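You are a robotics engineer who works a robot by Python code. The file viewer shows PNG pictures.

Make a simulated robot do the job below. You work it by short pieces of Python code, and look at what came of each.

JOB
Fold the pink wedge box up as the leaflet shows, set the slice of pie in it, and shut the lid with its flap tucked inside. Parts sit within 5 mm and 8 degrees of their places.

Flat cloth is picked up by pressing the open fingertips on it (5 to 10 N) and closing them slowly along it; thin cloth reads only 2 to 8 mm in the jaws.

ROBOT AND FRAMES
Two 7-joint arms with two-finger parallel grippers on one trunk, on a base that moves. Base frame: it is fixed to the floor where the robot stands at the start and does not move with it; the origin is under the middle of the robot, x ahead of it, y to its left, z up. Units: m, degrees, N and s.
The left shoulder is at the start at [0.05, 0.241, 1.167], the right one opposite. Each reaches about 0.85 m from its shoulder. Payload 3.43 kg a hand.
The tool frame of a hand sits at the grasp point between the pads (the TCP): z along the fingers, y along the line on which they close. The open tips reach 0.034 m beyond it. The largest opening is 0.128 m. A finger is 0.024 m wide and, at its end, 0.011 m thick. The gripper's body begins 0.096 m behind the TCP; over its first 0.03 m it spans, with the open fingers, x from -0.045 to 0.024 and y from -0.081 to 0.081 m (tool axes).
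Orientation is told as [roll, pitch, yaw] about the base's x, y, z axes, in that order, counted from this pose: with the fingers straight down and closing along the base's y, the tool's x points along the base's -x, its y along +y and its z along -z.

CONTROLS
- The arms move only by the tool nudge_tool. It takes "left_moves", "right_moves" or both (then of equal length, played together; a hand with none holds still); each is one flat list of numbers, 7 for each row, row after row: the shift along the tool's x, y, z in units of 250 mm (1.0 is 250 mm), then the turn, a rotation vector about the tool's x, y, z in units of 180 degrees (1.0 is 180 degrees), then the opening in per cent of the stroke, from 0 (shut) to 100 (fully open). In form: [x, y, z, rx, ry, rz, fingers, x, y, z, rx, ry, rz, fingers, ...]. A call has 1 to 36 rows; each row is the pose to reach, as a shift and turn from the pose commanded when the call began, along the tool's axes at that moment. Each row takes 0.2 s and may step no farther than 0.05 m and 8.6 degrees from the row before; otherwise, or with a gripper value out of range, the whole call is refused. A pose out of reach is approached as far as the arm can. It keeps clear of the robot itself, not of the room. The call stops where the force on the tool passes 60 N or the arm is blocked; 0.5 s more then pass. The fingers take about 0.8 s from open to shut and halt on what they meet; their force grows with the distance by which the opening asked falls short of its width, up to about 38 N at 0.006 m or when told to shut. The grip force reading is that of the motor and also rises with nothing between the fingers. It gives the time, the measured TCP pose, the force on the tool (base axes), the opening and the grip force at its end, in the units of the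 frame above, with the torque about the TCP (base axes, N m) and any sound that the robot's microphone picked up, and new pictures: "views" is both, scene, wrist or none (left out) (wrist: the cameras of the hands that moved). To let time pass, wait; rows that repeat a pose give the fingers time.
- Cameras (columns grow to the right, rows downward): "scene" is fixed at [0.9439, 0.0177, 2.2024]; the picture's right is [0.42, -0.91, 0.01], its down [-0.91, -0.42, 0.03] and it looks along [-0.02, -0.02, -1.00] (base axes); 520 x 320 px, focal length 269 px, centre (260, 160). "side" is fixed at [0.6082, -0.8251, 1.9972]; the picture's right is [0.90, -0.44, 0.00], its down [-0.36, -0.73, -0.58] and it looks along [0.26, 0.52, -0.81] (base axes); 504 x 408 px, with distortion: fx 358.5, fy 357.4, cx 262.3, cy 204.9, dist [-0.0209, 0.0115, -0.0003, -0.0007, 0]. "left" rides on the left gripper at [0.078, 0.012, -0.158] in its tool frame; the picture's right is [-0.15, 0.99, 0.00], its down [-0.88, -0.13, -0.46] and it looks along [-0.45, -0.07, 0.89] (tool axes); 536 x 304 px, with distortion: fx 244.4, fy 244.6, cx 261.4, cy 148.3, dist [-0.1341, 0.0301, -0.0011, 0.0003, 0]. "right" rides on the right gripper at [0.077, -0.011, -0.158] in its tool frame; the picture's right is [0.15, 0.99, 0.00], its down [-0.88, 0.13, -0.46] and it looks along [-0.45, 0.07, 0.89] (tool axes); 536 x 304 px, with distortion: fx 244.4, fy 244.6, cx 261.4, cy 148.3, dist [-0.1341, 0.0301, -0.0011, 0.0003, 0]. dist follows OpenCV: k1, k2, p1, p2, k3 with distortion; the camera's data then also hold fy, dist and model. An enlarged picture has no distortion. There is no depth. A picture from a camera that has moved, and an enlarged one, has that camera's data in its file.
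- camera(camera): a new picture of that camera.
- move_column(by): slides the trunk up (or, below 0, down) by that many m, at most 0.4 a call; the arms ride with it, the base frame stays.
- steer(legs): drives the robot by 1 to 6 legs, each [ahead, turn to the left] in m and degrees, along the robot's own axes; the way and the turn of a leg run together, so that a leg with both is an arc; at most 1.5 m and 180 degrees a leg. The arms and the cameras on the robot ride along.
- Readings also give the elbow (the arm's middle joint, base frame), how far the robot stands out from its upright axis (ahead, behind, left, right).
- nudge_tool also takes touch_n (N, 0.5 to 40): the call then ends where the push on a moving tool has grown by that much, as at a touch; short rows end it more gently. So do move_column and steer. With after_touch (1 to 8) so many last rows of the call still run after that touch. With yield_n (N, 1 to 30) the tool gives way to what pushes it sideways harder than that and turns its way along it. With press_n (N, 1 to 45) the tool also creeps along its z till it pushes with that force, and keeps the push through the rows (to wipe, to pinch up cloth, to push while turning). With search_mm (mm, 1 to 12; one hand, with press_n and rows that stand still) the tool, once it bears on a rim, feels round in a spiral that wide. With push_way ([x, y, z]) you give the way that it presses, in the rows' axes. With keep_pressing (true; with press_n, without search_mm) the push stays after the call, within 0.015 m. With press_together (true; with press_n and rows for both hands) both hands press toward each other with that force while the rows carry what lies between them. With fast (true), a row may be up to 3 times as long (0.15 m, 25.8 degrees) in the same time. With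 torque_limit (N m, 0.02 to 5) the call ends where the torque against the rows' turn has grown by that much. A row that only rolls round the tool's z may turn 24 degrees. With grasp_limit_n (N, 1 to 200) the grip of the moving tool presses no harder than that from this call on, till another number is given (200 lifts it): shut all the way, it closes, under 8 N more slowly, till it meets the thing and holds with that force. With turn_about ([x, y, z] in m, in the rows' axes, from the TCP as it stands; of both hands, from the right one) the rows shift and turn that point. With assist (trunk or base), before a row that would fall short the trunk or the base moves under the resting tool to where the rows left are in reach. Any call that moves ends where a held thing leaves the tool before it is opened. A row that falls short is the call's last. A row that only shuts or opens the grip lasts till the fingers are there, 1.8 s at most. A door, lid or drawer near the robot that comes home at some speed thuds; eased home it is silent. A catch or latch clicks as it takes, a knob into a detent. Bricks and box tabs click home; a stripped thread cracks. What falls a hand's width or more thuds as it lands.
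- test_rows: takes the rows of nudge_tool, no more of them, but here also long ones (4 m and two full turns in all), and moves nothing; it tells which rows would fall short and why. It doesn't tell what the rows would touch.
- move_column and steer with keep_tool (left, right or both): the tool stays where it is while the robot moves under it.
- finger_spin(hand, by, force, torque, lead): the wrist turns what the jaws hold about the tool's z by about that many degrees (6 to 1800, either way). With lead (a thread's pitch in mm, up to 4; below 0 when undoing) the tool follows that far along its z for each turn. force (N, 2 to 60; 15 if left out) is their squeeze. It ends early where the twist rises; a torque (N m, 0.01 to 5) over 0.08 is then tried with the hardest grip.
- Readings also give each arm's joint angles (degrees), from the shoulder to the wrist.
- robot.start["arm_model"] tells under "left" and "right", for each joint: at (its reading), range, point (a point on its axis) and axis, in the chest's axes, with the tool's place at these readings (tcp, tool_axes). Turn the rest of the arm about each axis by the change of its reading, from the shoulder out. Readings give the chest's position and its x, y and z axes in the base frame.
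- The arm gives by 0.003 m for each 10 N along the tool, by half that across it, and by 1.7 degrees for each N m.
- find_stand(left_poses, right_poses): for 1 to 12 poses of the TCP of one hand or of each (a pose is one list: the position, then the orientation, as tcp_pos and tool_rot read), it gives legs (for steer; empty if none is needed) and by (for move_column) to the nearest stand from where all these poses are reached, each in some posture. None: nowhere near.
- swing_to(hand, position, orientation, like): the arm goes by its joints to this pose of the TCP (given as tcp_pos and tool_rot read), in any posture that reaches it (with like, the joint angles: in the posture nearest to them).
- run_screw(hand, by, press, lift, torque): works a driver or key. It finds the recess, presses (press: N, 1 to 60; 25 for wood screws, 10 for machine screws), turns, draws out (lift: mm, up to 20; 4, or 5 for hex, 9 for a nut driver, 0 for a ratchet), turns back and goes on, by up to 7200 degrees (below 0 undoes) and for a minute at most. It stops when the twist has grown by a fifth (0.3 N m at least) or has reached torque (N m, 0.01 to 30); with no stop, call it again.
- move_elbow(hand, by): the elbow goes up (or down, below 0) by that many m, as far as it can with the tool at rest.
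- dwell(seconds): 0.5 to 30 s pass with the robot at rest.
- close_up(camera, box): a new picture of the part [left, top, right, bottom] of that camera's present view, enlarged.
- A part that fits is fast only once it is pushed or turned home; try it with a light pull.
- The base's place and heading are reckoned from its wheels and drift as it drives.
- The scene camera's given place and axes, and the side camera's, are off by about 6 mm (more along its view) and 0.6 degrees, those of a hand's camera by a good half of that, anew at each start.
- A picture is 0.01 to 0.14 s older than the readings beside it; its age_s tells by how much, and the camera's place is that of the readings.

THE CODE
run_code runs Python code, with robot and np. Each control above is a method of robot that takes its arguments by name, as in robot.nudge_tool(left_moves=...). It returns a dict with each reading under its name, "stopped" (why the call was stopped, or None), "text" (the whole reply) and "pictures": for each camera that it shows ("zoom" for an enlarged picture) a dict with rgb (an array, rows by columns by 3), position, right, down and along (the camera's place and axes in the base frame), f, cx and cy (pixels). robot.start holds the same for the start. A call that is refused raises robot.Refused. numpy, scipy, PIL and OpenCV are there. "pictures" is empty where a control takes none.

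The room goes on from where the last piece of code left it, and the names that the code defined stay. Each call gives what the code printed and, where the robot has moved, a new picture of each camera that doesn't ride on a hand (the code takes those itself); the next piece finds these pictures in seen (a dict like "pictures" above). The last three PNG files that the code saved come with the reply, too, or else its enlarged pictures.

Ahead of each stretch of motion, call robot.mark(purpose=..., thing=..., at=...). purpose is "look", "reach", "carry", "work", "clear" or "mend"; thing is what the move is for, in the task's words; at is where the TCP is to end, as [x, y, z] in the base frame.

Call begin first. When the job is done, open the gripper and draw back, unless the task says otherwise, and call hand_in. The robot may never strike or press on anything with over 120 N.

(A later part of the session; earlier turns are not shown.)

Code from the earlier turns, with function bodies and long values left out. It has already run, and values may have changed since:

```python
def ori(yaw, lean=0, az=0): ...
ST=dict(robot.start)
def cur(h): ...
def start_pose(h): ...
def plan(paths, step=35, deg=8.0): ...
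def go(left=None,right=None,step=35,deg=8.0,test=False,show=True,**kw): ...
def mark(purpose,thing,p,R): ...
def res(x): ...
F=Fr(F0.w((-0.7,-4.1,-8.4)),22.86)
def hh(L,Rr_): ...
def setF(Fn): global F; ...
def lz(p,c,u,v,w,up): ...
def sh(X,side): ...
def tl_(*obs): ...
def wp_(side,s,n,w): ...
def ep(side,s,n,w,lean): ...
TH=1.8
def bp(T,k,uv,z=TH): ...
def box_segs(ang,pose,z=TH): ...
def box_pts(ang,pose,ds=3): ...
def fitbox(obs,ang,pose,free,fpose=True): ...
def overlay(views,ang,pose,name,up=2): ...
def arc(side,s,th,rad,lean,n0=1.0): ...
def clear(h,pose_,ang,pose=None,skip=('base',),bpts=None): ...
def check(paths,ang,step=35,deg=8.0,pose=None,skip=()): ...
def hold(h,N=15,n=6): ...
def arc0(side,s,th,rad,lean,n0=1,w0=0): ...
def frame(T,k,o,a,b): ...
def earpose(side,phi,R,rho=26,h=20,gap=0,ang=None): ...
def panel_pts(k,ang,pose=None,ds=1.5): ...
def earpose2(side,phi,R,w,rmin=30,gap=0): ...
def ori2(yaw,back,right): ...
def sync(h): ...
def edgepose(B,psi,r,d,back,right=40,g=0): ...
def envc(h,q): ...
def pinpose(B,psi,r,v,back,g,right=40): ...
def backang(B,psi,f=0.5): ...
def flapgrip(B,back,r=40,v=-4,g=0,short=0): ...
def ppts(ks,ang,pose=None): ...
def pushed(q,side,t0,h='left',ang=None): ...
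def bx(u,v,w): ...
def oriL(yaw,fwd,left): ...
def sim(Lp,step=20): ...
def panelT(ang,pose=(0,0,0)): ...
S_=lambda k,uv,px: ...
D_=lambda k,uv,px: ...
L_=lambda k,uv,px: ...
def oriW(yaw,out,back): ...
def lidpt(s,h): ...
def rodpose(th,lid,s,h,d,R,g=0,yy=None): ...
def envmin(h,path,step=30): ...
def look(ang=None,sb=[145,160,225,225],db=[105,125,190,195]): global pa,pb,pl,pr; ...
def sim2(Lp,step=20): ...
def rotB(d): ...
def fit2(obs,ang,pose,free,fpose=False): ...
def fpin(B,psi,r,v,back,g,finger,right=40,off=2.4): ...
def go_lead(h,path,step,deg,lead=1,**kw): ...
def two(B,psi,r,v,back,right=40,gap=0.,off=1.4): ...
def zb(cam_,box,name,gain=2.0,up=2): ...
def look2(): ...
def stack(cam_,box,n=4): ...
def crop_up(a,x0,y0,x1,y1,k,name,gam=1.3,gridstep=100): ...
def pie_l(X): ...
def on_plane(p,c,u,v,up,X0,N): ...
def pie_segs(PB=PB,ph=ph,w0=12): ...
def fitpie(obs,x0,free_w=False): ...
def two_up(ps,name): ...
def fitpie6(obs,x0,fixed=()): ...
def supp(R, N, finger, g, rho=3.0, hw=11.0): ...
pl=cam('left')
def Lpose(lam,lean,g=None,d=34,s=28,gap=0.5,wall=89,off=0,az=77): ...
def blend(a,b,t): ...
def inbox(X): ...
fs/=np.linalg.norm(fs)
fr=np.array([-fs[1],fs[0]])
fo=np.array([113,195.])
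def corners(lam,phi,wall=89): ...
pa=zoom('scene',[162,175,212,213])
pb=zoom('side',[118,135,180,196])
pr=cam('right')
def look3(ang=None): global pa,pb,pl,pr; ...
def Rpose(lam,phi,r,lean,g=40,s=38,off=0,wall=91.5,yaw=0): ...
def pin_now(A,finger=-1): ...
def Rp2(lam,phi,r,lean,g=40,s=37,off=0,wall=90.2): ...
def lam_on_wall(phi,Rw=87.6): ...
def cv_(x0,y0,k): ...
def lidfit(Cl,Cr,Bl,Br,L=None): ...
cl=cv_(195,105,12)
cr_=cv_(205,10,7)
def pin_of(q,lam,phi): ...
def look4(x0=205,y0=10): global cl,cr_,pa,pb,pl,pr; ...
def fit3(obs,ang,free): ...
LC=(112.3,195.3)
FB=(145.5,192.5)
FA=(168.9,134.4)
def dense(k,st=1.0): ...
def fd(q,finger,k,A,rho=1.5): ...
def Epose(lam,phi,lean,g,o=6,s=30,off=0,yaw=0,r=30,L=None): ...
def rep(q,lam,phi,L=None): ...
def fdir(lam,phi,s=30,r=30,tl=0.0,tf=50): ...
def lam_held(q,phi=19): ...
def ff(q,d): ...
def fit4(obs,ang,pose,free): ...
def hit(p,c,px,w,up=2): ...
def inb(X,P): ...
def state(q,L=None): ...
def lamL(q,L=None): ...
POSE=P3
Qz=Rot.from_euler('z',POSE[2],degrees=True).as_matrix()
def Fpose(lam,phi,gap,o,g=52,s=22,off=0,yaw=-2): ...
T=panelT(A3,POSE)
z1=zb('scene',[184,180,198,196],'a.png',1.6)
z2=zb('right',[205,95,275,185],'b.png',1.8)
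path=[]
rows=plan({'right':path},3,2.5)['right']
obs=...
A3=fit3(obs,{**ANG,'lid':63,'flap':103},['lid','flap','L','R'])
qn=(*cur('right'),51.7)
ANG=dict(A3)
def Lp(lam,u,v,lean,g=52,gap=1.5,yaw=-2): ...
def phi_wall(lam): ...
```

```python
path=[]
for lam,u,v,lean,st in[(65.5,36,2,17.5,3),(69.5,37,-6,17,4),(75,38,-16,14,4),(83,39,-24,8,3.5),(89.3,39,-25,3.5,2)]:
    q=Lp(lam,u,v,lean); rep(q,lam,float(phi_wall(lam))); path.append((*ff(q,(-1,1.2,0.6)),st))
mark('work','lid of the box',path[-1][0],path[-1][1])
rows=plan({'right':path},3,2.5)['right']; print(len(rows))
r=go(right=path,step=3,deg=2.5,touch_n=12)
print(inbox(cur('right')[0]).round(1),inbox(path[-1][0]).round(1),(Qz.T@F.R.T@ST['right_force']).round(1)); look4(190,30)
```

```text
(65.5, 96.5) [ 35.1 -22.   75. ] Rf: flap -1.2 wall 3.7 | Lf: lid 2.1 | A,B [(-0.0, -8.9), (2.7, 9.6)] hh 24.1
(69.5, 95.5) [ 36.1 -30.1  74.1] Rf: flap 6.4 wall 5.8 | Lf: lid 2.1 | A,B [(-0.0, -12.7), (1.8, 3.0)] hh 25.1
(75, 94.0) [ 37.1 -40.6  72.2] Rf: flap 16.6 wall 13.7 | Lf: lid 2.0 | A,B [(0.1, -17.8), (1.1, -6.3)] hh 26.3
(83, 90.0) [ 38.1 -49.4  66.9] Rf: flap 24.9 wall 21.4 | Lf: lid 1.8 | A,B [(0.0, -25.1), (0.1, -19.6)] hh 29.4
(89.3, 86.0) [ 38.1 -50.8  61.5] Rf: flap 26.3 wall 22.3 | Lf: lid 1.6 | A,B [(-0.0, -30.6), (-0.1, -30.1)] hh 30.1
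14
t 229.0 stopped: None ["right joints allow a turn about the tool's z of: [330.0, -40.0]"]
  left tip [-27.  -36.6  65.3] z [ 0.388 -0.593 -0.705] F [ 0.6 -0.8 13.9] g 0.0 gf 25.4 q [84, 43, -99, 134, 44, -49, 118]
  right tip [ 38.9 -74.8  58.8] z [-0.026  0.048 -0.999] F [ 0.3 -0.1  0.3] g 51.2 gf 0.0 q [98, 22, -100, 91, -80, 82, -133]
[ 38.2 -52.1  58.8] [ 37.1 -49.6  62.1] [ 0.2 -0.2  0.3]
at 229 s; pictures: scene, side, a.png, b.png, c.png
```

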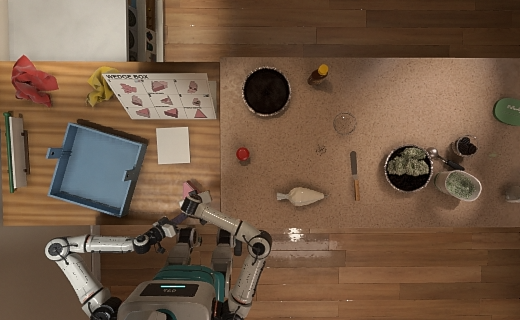

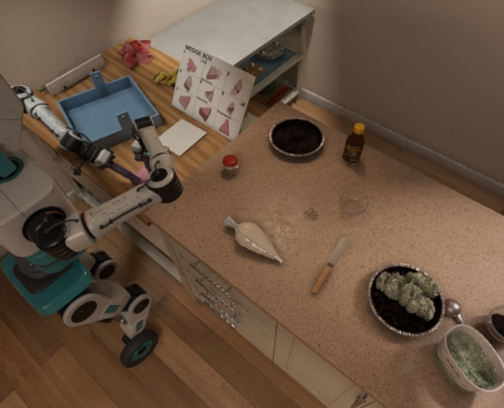

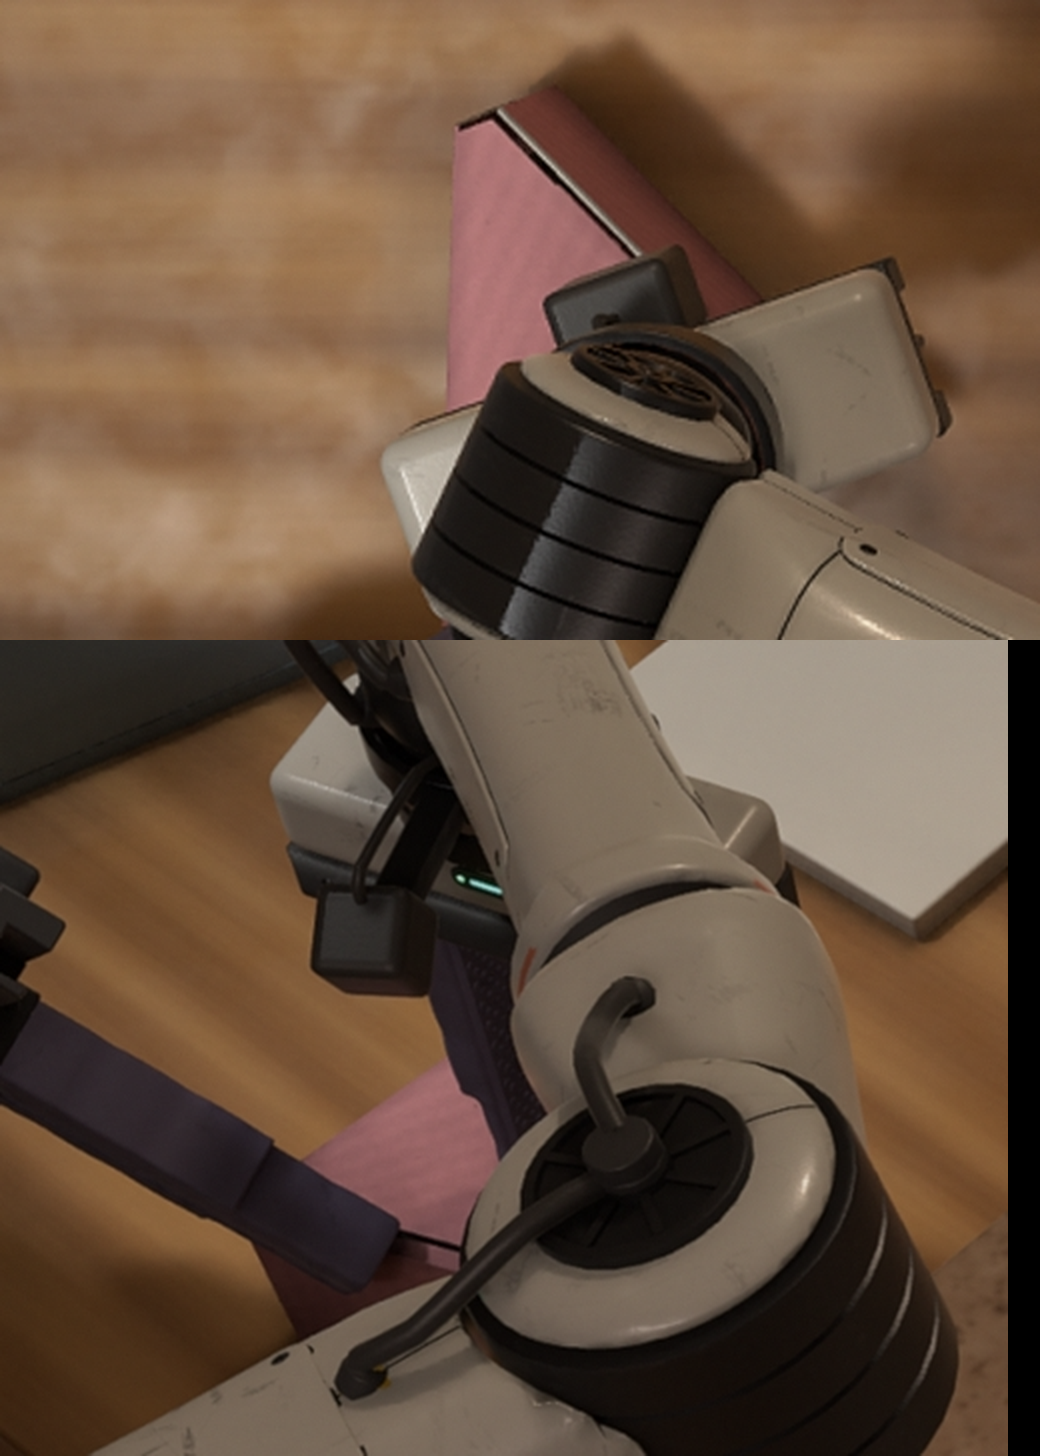

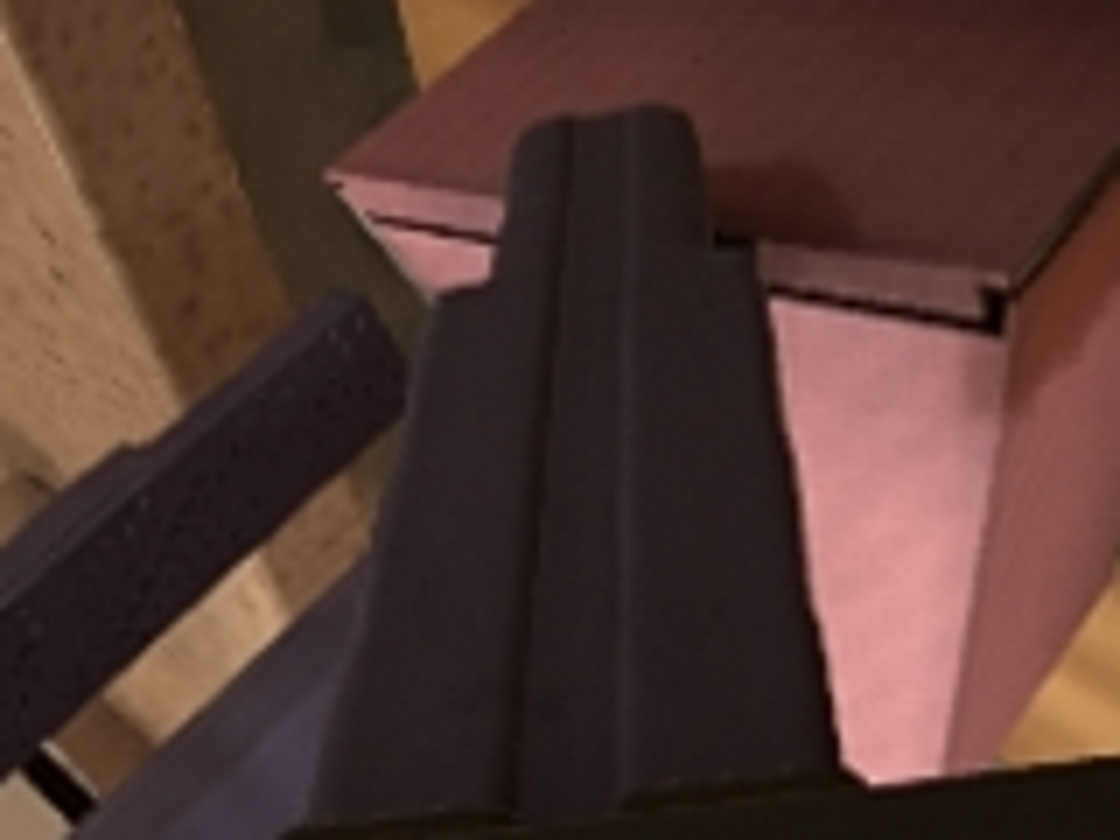

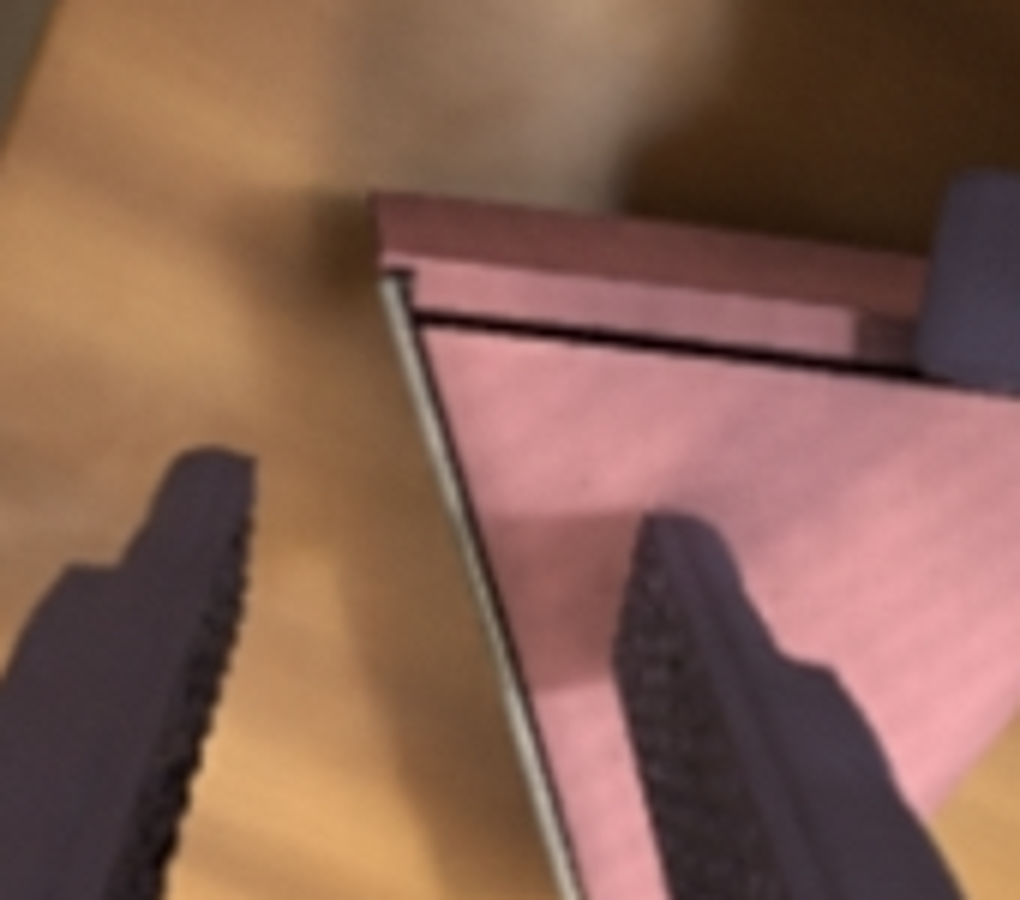

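```python
print([l for l in r['text'].split('\n') if 'heard' in l or 'trunk' in l or 'chest pos' in l])
obs=[(pl,'left','lid',LC,0,cl(378,226)),(pr,'right','lid',LC,0,cr_(421,326)),
     (pa,'scene','R',(154.4,-64.7),0.9,(500,110)),(pa,'scene','L',(154.2,64.2),0,(454,128)),
     (pr,'right','R',(24.4,-119.7),0.9,cr_(390,281)),(pl,'left','L',(24.2,119.2),0,cl(1016,299))]
A3=fit3(obs,{**ANG,'lid':90,'flap':86},['lid','L','R'])
zb('left',[208,115,250,150],'a.png',1.5); zb('right',[245,62,290,102],'b.png',1.5); zb('scene',[182,179,193,188],'c.png',1.5)
```

```text
['trunk travel left (down, up): [-0.341, 0.06]', 'chest position: [0.1896, 0.0371, 1.167]']
{'lid': 88.7, 'L': 91.7, 'R': 89.1} [0.3 0.8 0.5 1.1 0.5 0.6]
at 229 s; pictures: a.png, b.png, c.png
```

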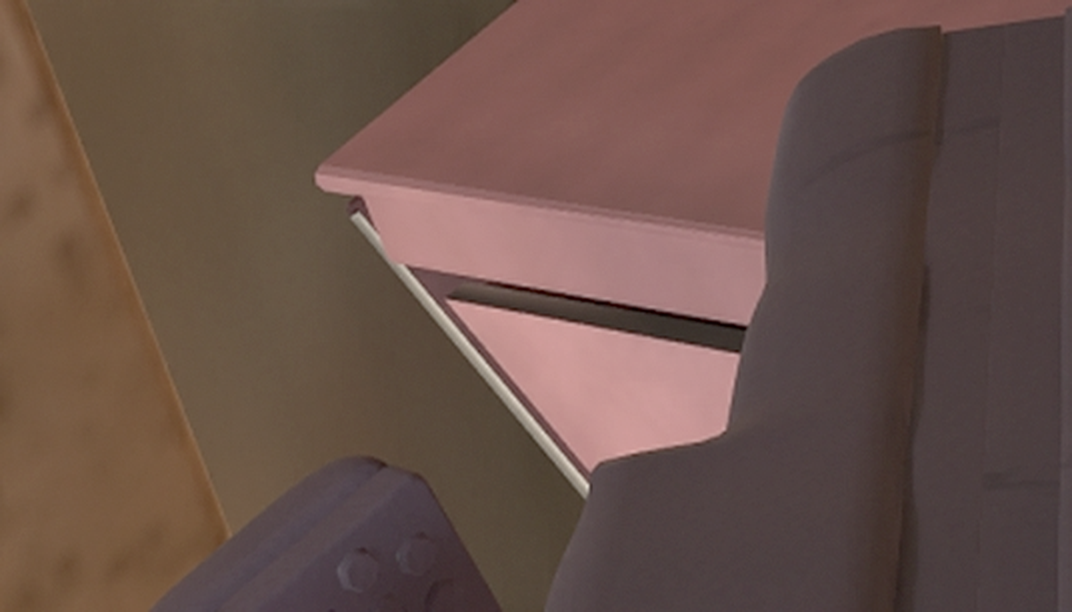

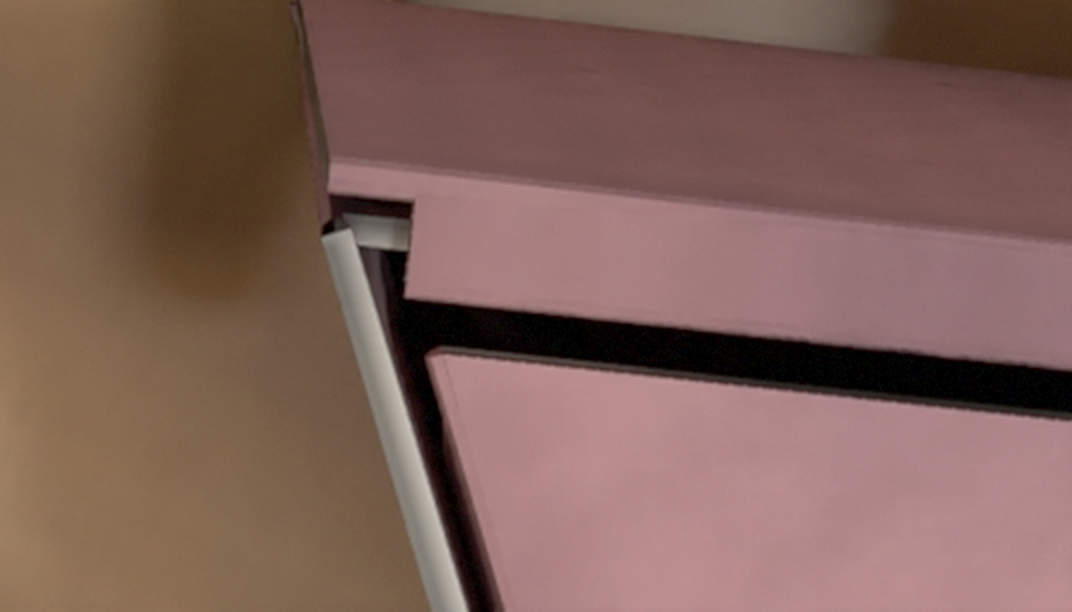

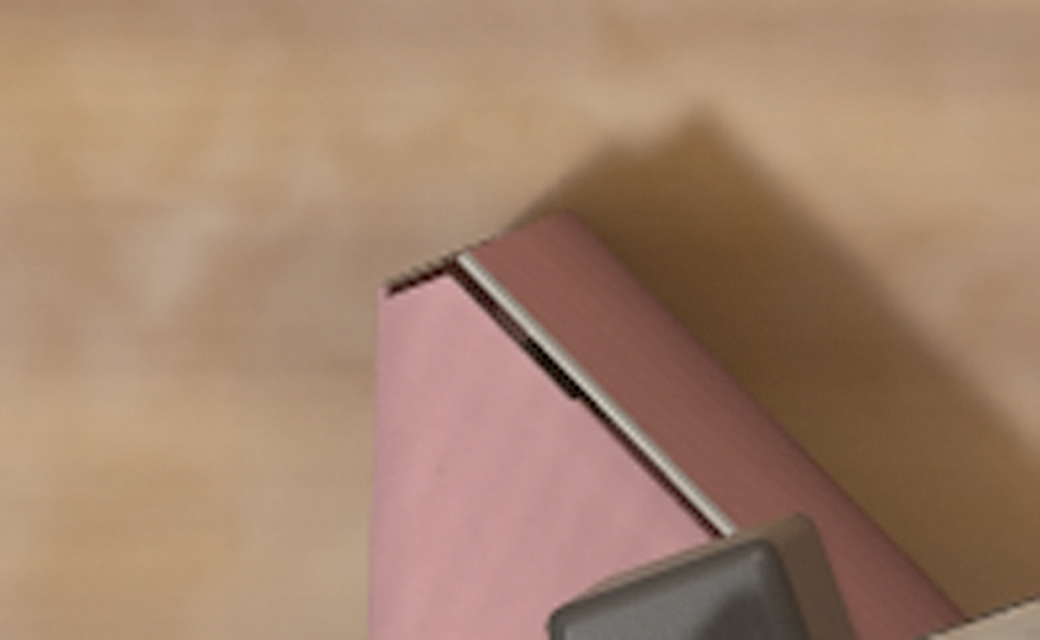

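```python
p0,R_=start_pose('right')
tgt=(p0+Qz@[0,-12,45],Qz@ori(-4,8,-90),52)
mark('clear','lid of the box',tgt[0],tgt[1])
r=go(right=[(p0+[0,0,10],R_,52,5),tgt],step=14,deg=4)
print(inbox(cur('right')[0]).round(1)); look4(200,40)
zb('left',[208,115,250,150],'b.png',1.5)
```

```text
t 230.5 stopped: None ["right joints allow a turn about the tool's z of: [330.0, -30.0]"]
  left tip [-27.  -36.6  65.3] z [ 0.388 -0.593 -0.705] F [-0.3 -0.1 14.7] g 0.0 gf 25.9 q [84, 43, -99, 134, 44, -49, 118]
  right tip [ 42.4 -85.3 105.8] z [-0.052  0.118 -0.992] F [-1.  -0.2 -1.6] g 51.2 gf 0.1 q [100, 26, -95, 90, -75, 84, -136]
[ 37.4 -63.1 105.8]
at 230 s; pictures: scene, side, a.png, c.png, b.png
```

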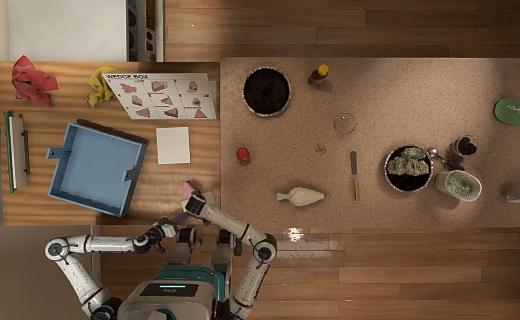

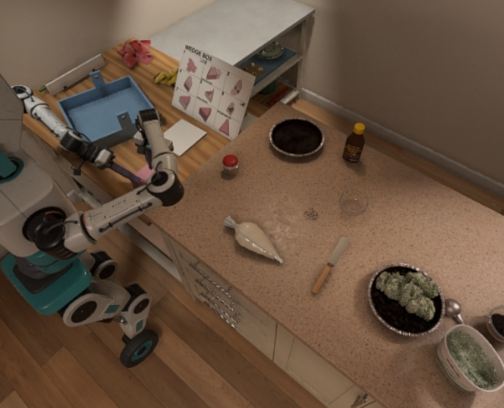

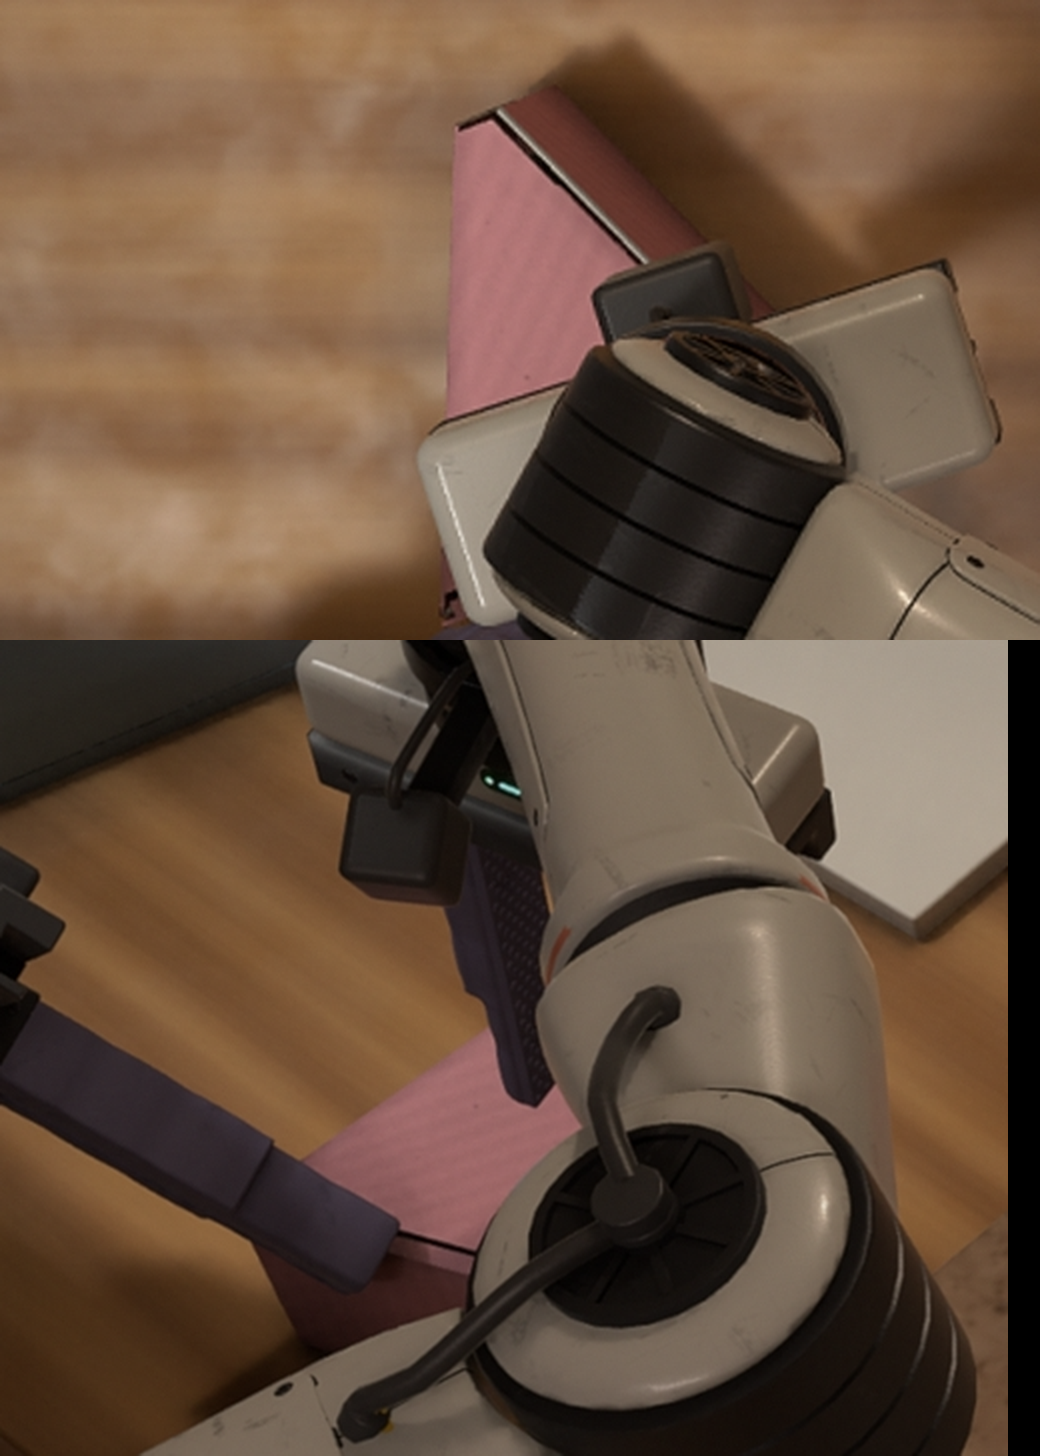

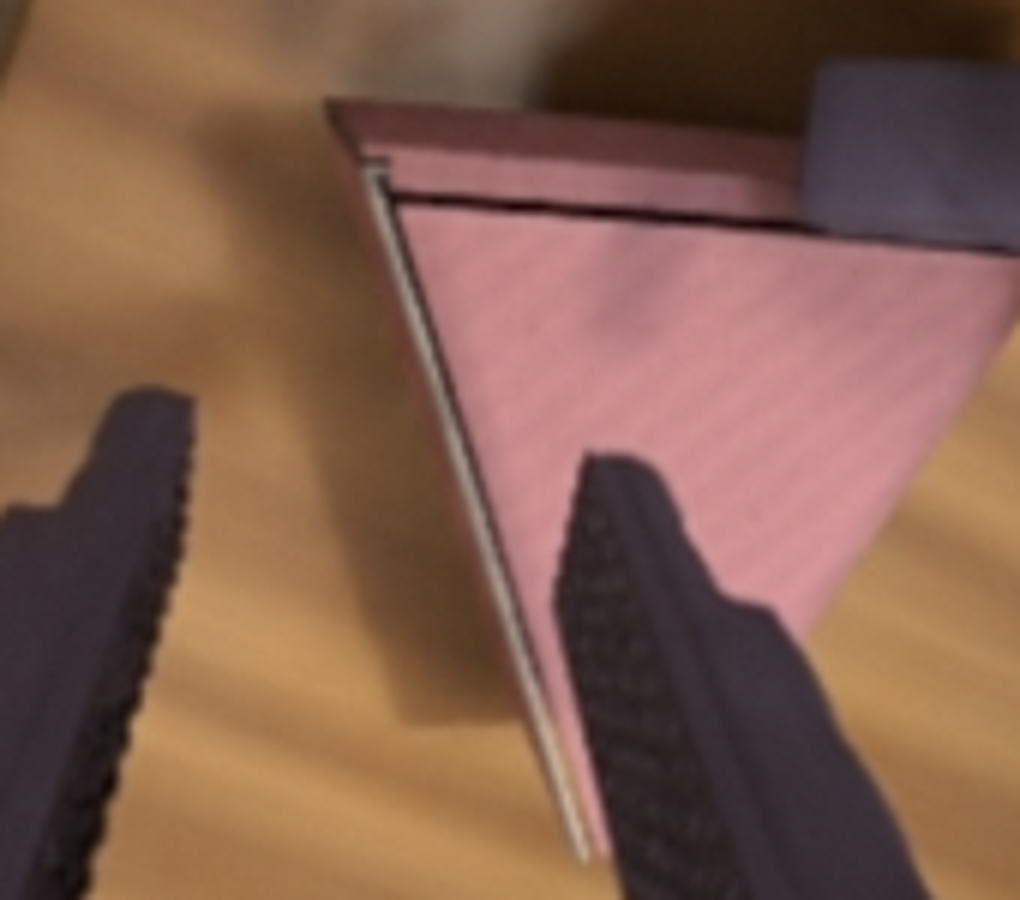

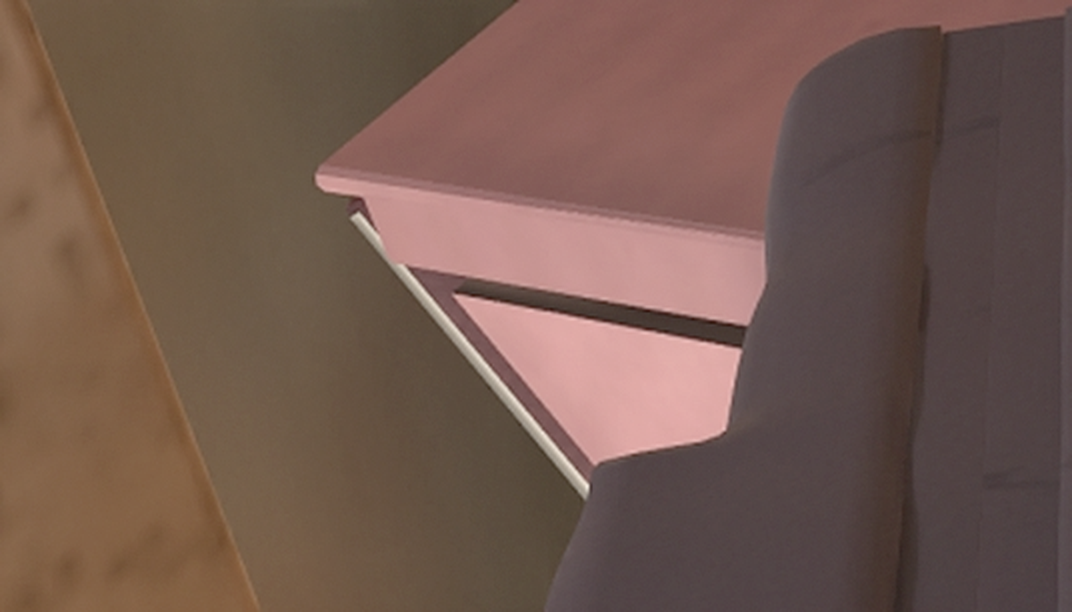

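```python
zs0=zb('scene',[180,178,194,192],'c.png',1.3)
pL,RL=start_pose('left'); print(pL,cur('left')[0])
tgt=(pL+Qz@[-3,5,32],RL,0)
mark('clear','back wall of the box',tgt[0],tgt[1])
r=go(left=[(pL+[0,0,12],RL,0,1.5),(*tgt,7)],step=7,deg=4)
look4(200,40); zs1=zb('scene',[180,178,194,192],'b.png',1.3); two_up([zs0,zs1],'b.png')
```

```text
[-28.2477 -36.7978  61.8404] [-27.0066 -36.5506  65.3204]
t 233.1 stopped: None ["left joints allow a turn about the tool's z of: [360.0, -120.0]"]
  left tip [-32.5 -31.4  88.7] z [ 0.375 -0.583 -0.721] F [-0.5  0.  -0.5] g 0.0 gf 25.9 q [87, 44, -97, 136, 52, -51, 116]
  right tip [ 44.5 -86.3 104.3] z [-0.053  0.118 -0.992] F [-0.7  0.1  0.2] g 51.2 gf 0.1 q [100, 26, -95, 90, -75, 85, -136]
at 233 s; pictures: scene, side, a.png, c.png, b.png
```

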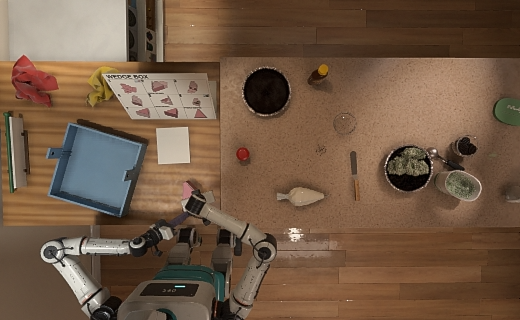

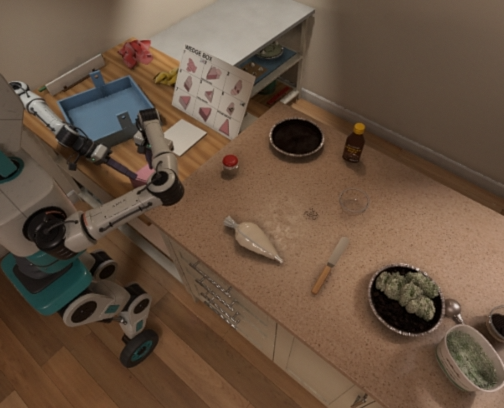

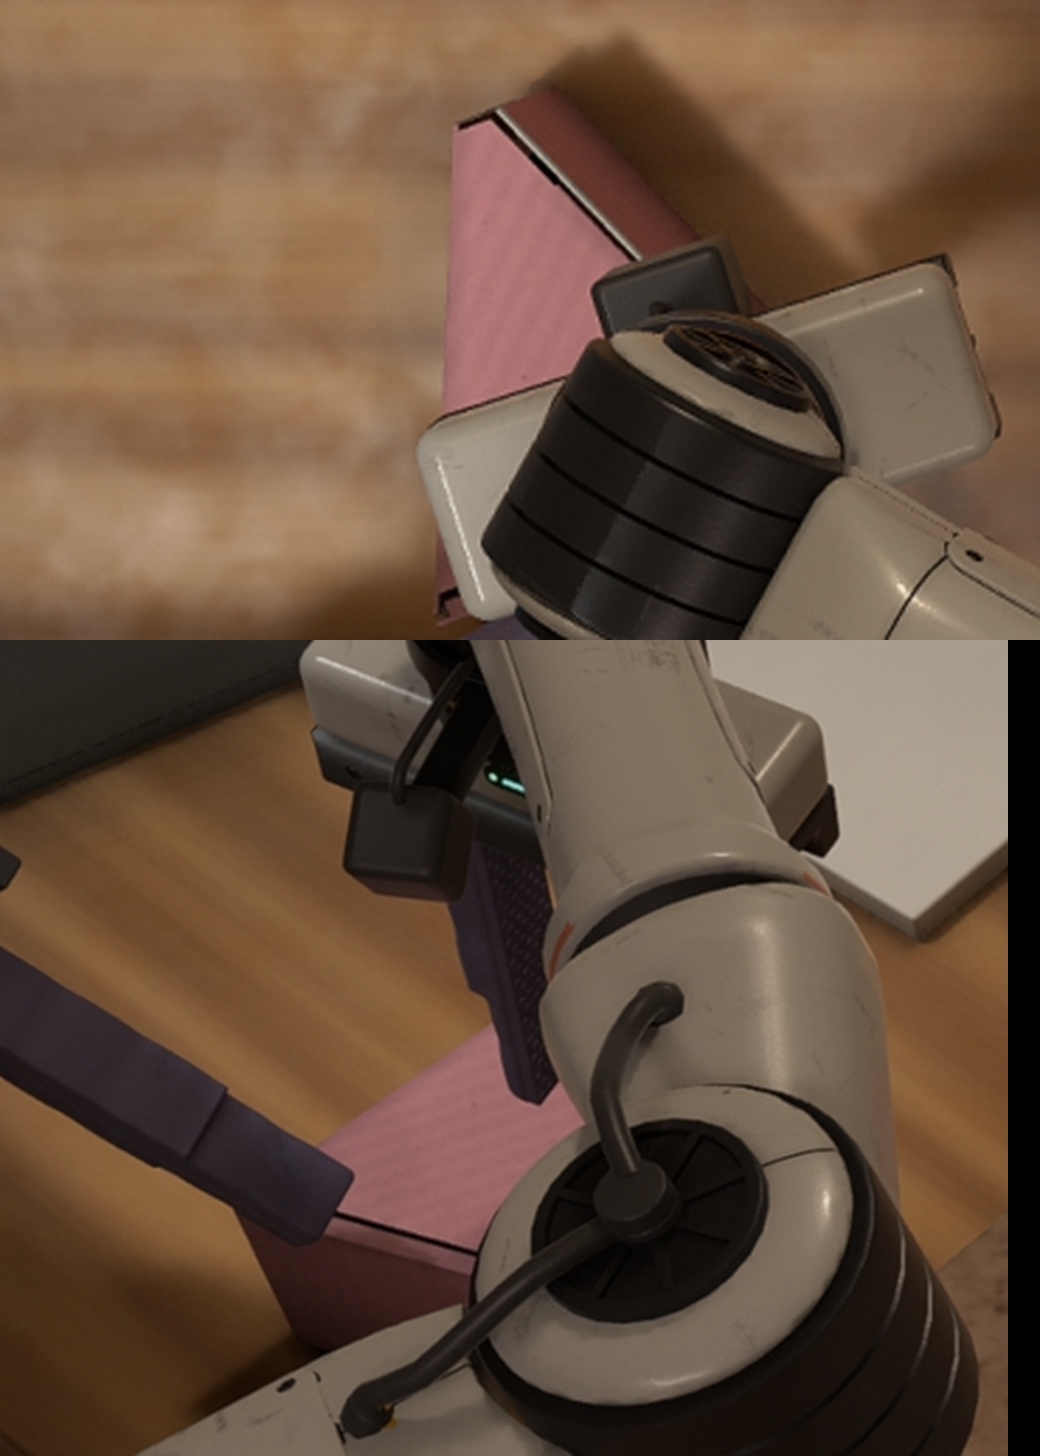

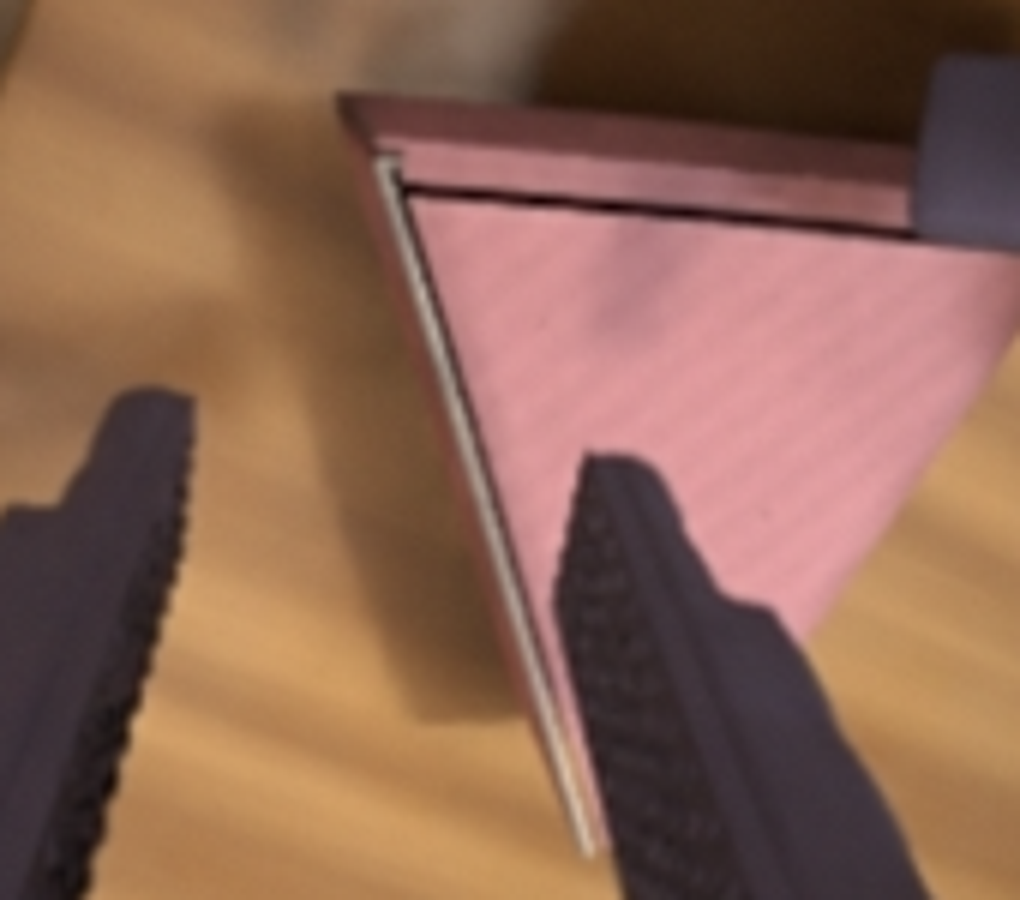

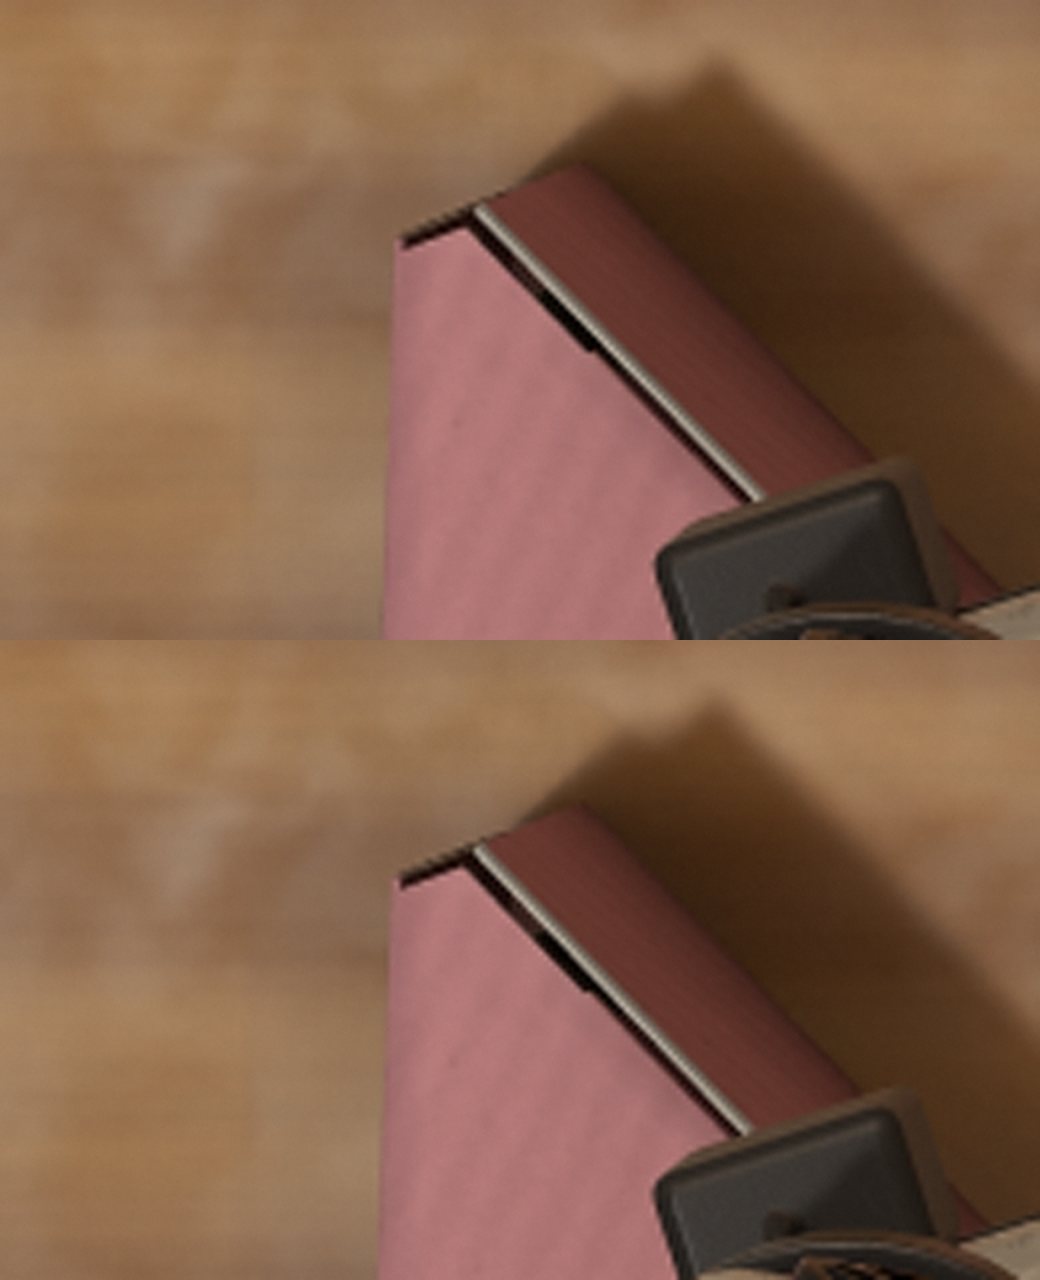

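```python
for nm,px,w in[('Rtop',(353,122),63.5),('baseR',(450,68),0),('tip',(401,208),35),('pieR',(545,372),35),('pieR2',(700,538),35),('pieL',(391,298),35)]:
    print(nm,inb(hit(z1,'scene',px,w),POSE).round(1))
tL_=(np.array([-45,70,195.]),Qz@oriL(-12,-8,28),100); tR_=(np.array([5,-175,225.]),ori(0,6,-90),100)
print(envmin('left',[tL_]),envmin('right',[tR_]))
t=go(left=[(start_pose('left')[0]+[-3,20,35],start_pose('left')[1],15),tL_],right=[(start_pose('right')[0]+[-8,-20,35],start_pose('right')[1],60),tR_],step=28,deg=6,test=True)
if 'every row' in t:
    mark('clear','shut box',tR_[0],tR_[1])
    r=go(left=[(start_pose('left')[0]+[-3,20,35],start_pose('left')[1],15),tL_],right=[(start_pose('right')[0]+[-8,-20,35],start_pose('right')[1],60),tR_],step=28,deg=6)
    look3(); zb('scene',[180,178,194,192],'c.png',1.8)
```

```text
Rtop [129.7  -7.5  63.5]
baseR [131.4  -6.8   0. ]
tip [114.4  -1.3  35. ]
pieR [ 83.  -12.4  35. ]
pieR2 [ 50.6 -25.   35. ]
pieL [102.1   5.2  35. ]
{'counter': (149.4, 'tipm'), 'table': (104.2, 'tipp'), 'tray': (190.2, 'tipp'), 'pie': (238.8, 'tipp')} {'counter': (57.2, 'tipm'), 'table': (162.7, 'tipp'), 'tray': (322.7, 'tipp'), 'pie': (206.9, 'tipp')}
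7 rows: every row is in reach
t 235.1 stopped: None ["left joints allow a turn about the tool's z of: [260.0, -80.0]", "right joints allow a turn about the tool's z of: [310.0, -50.0]"]
  left tip [-44.5  70.4 191.1] z [ 0.292 -0.38  -0.878] F [ 0.3 -0.5  0.3] g 100.0 gf 0.1 q [110, 54, -88, 133, 98, -70, 91]
  right tip [   5.8 -174.4  224.8] z [ 0.     0.092 -0.996] F [-0.4 -0.4 -1.5] g 100.6 gf 0.0 q [114, 41, -91, 100, -66, 97, -118]
at 235 s; pictures: scene, side, a.png, b.png, c.png
```

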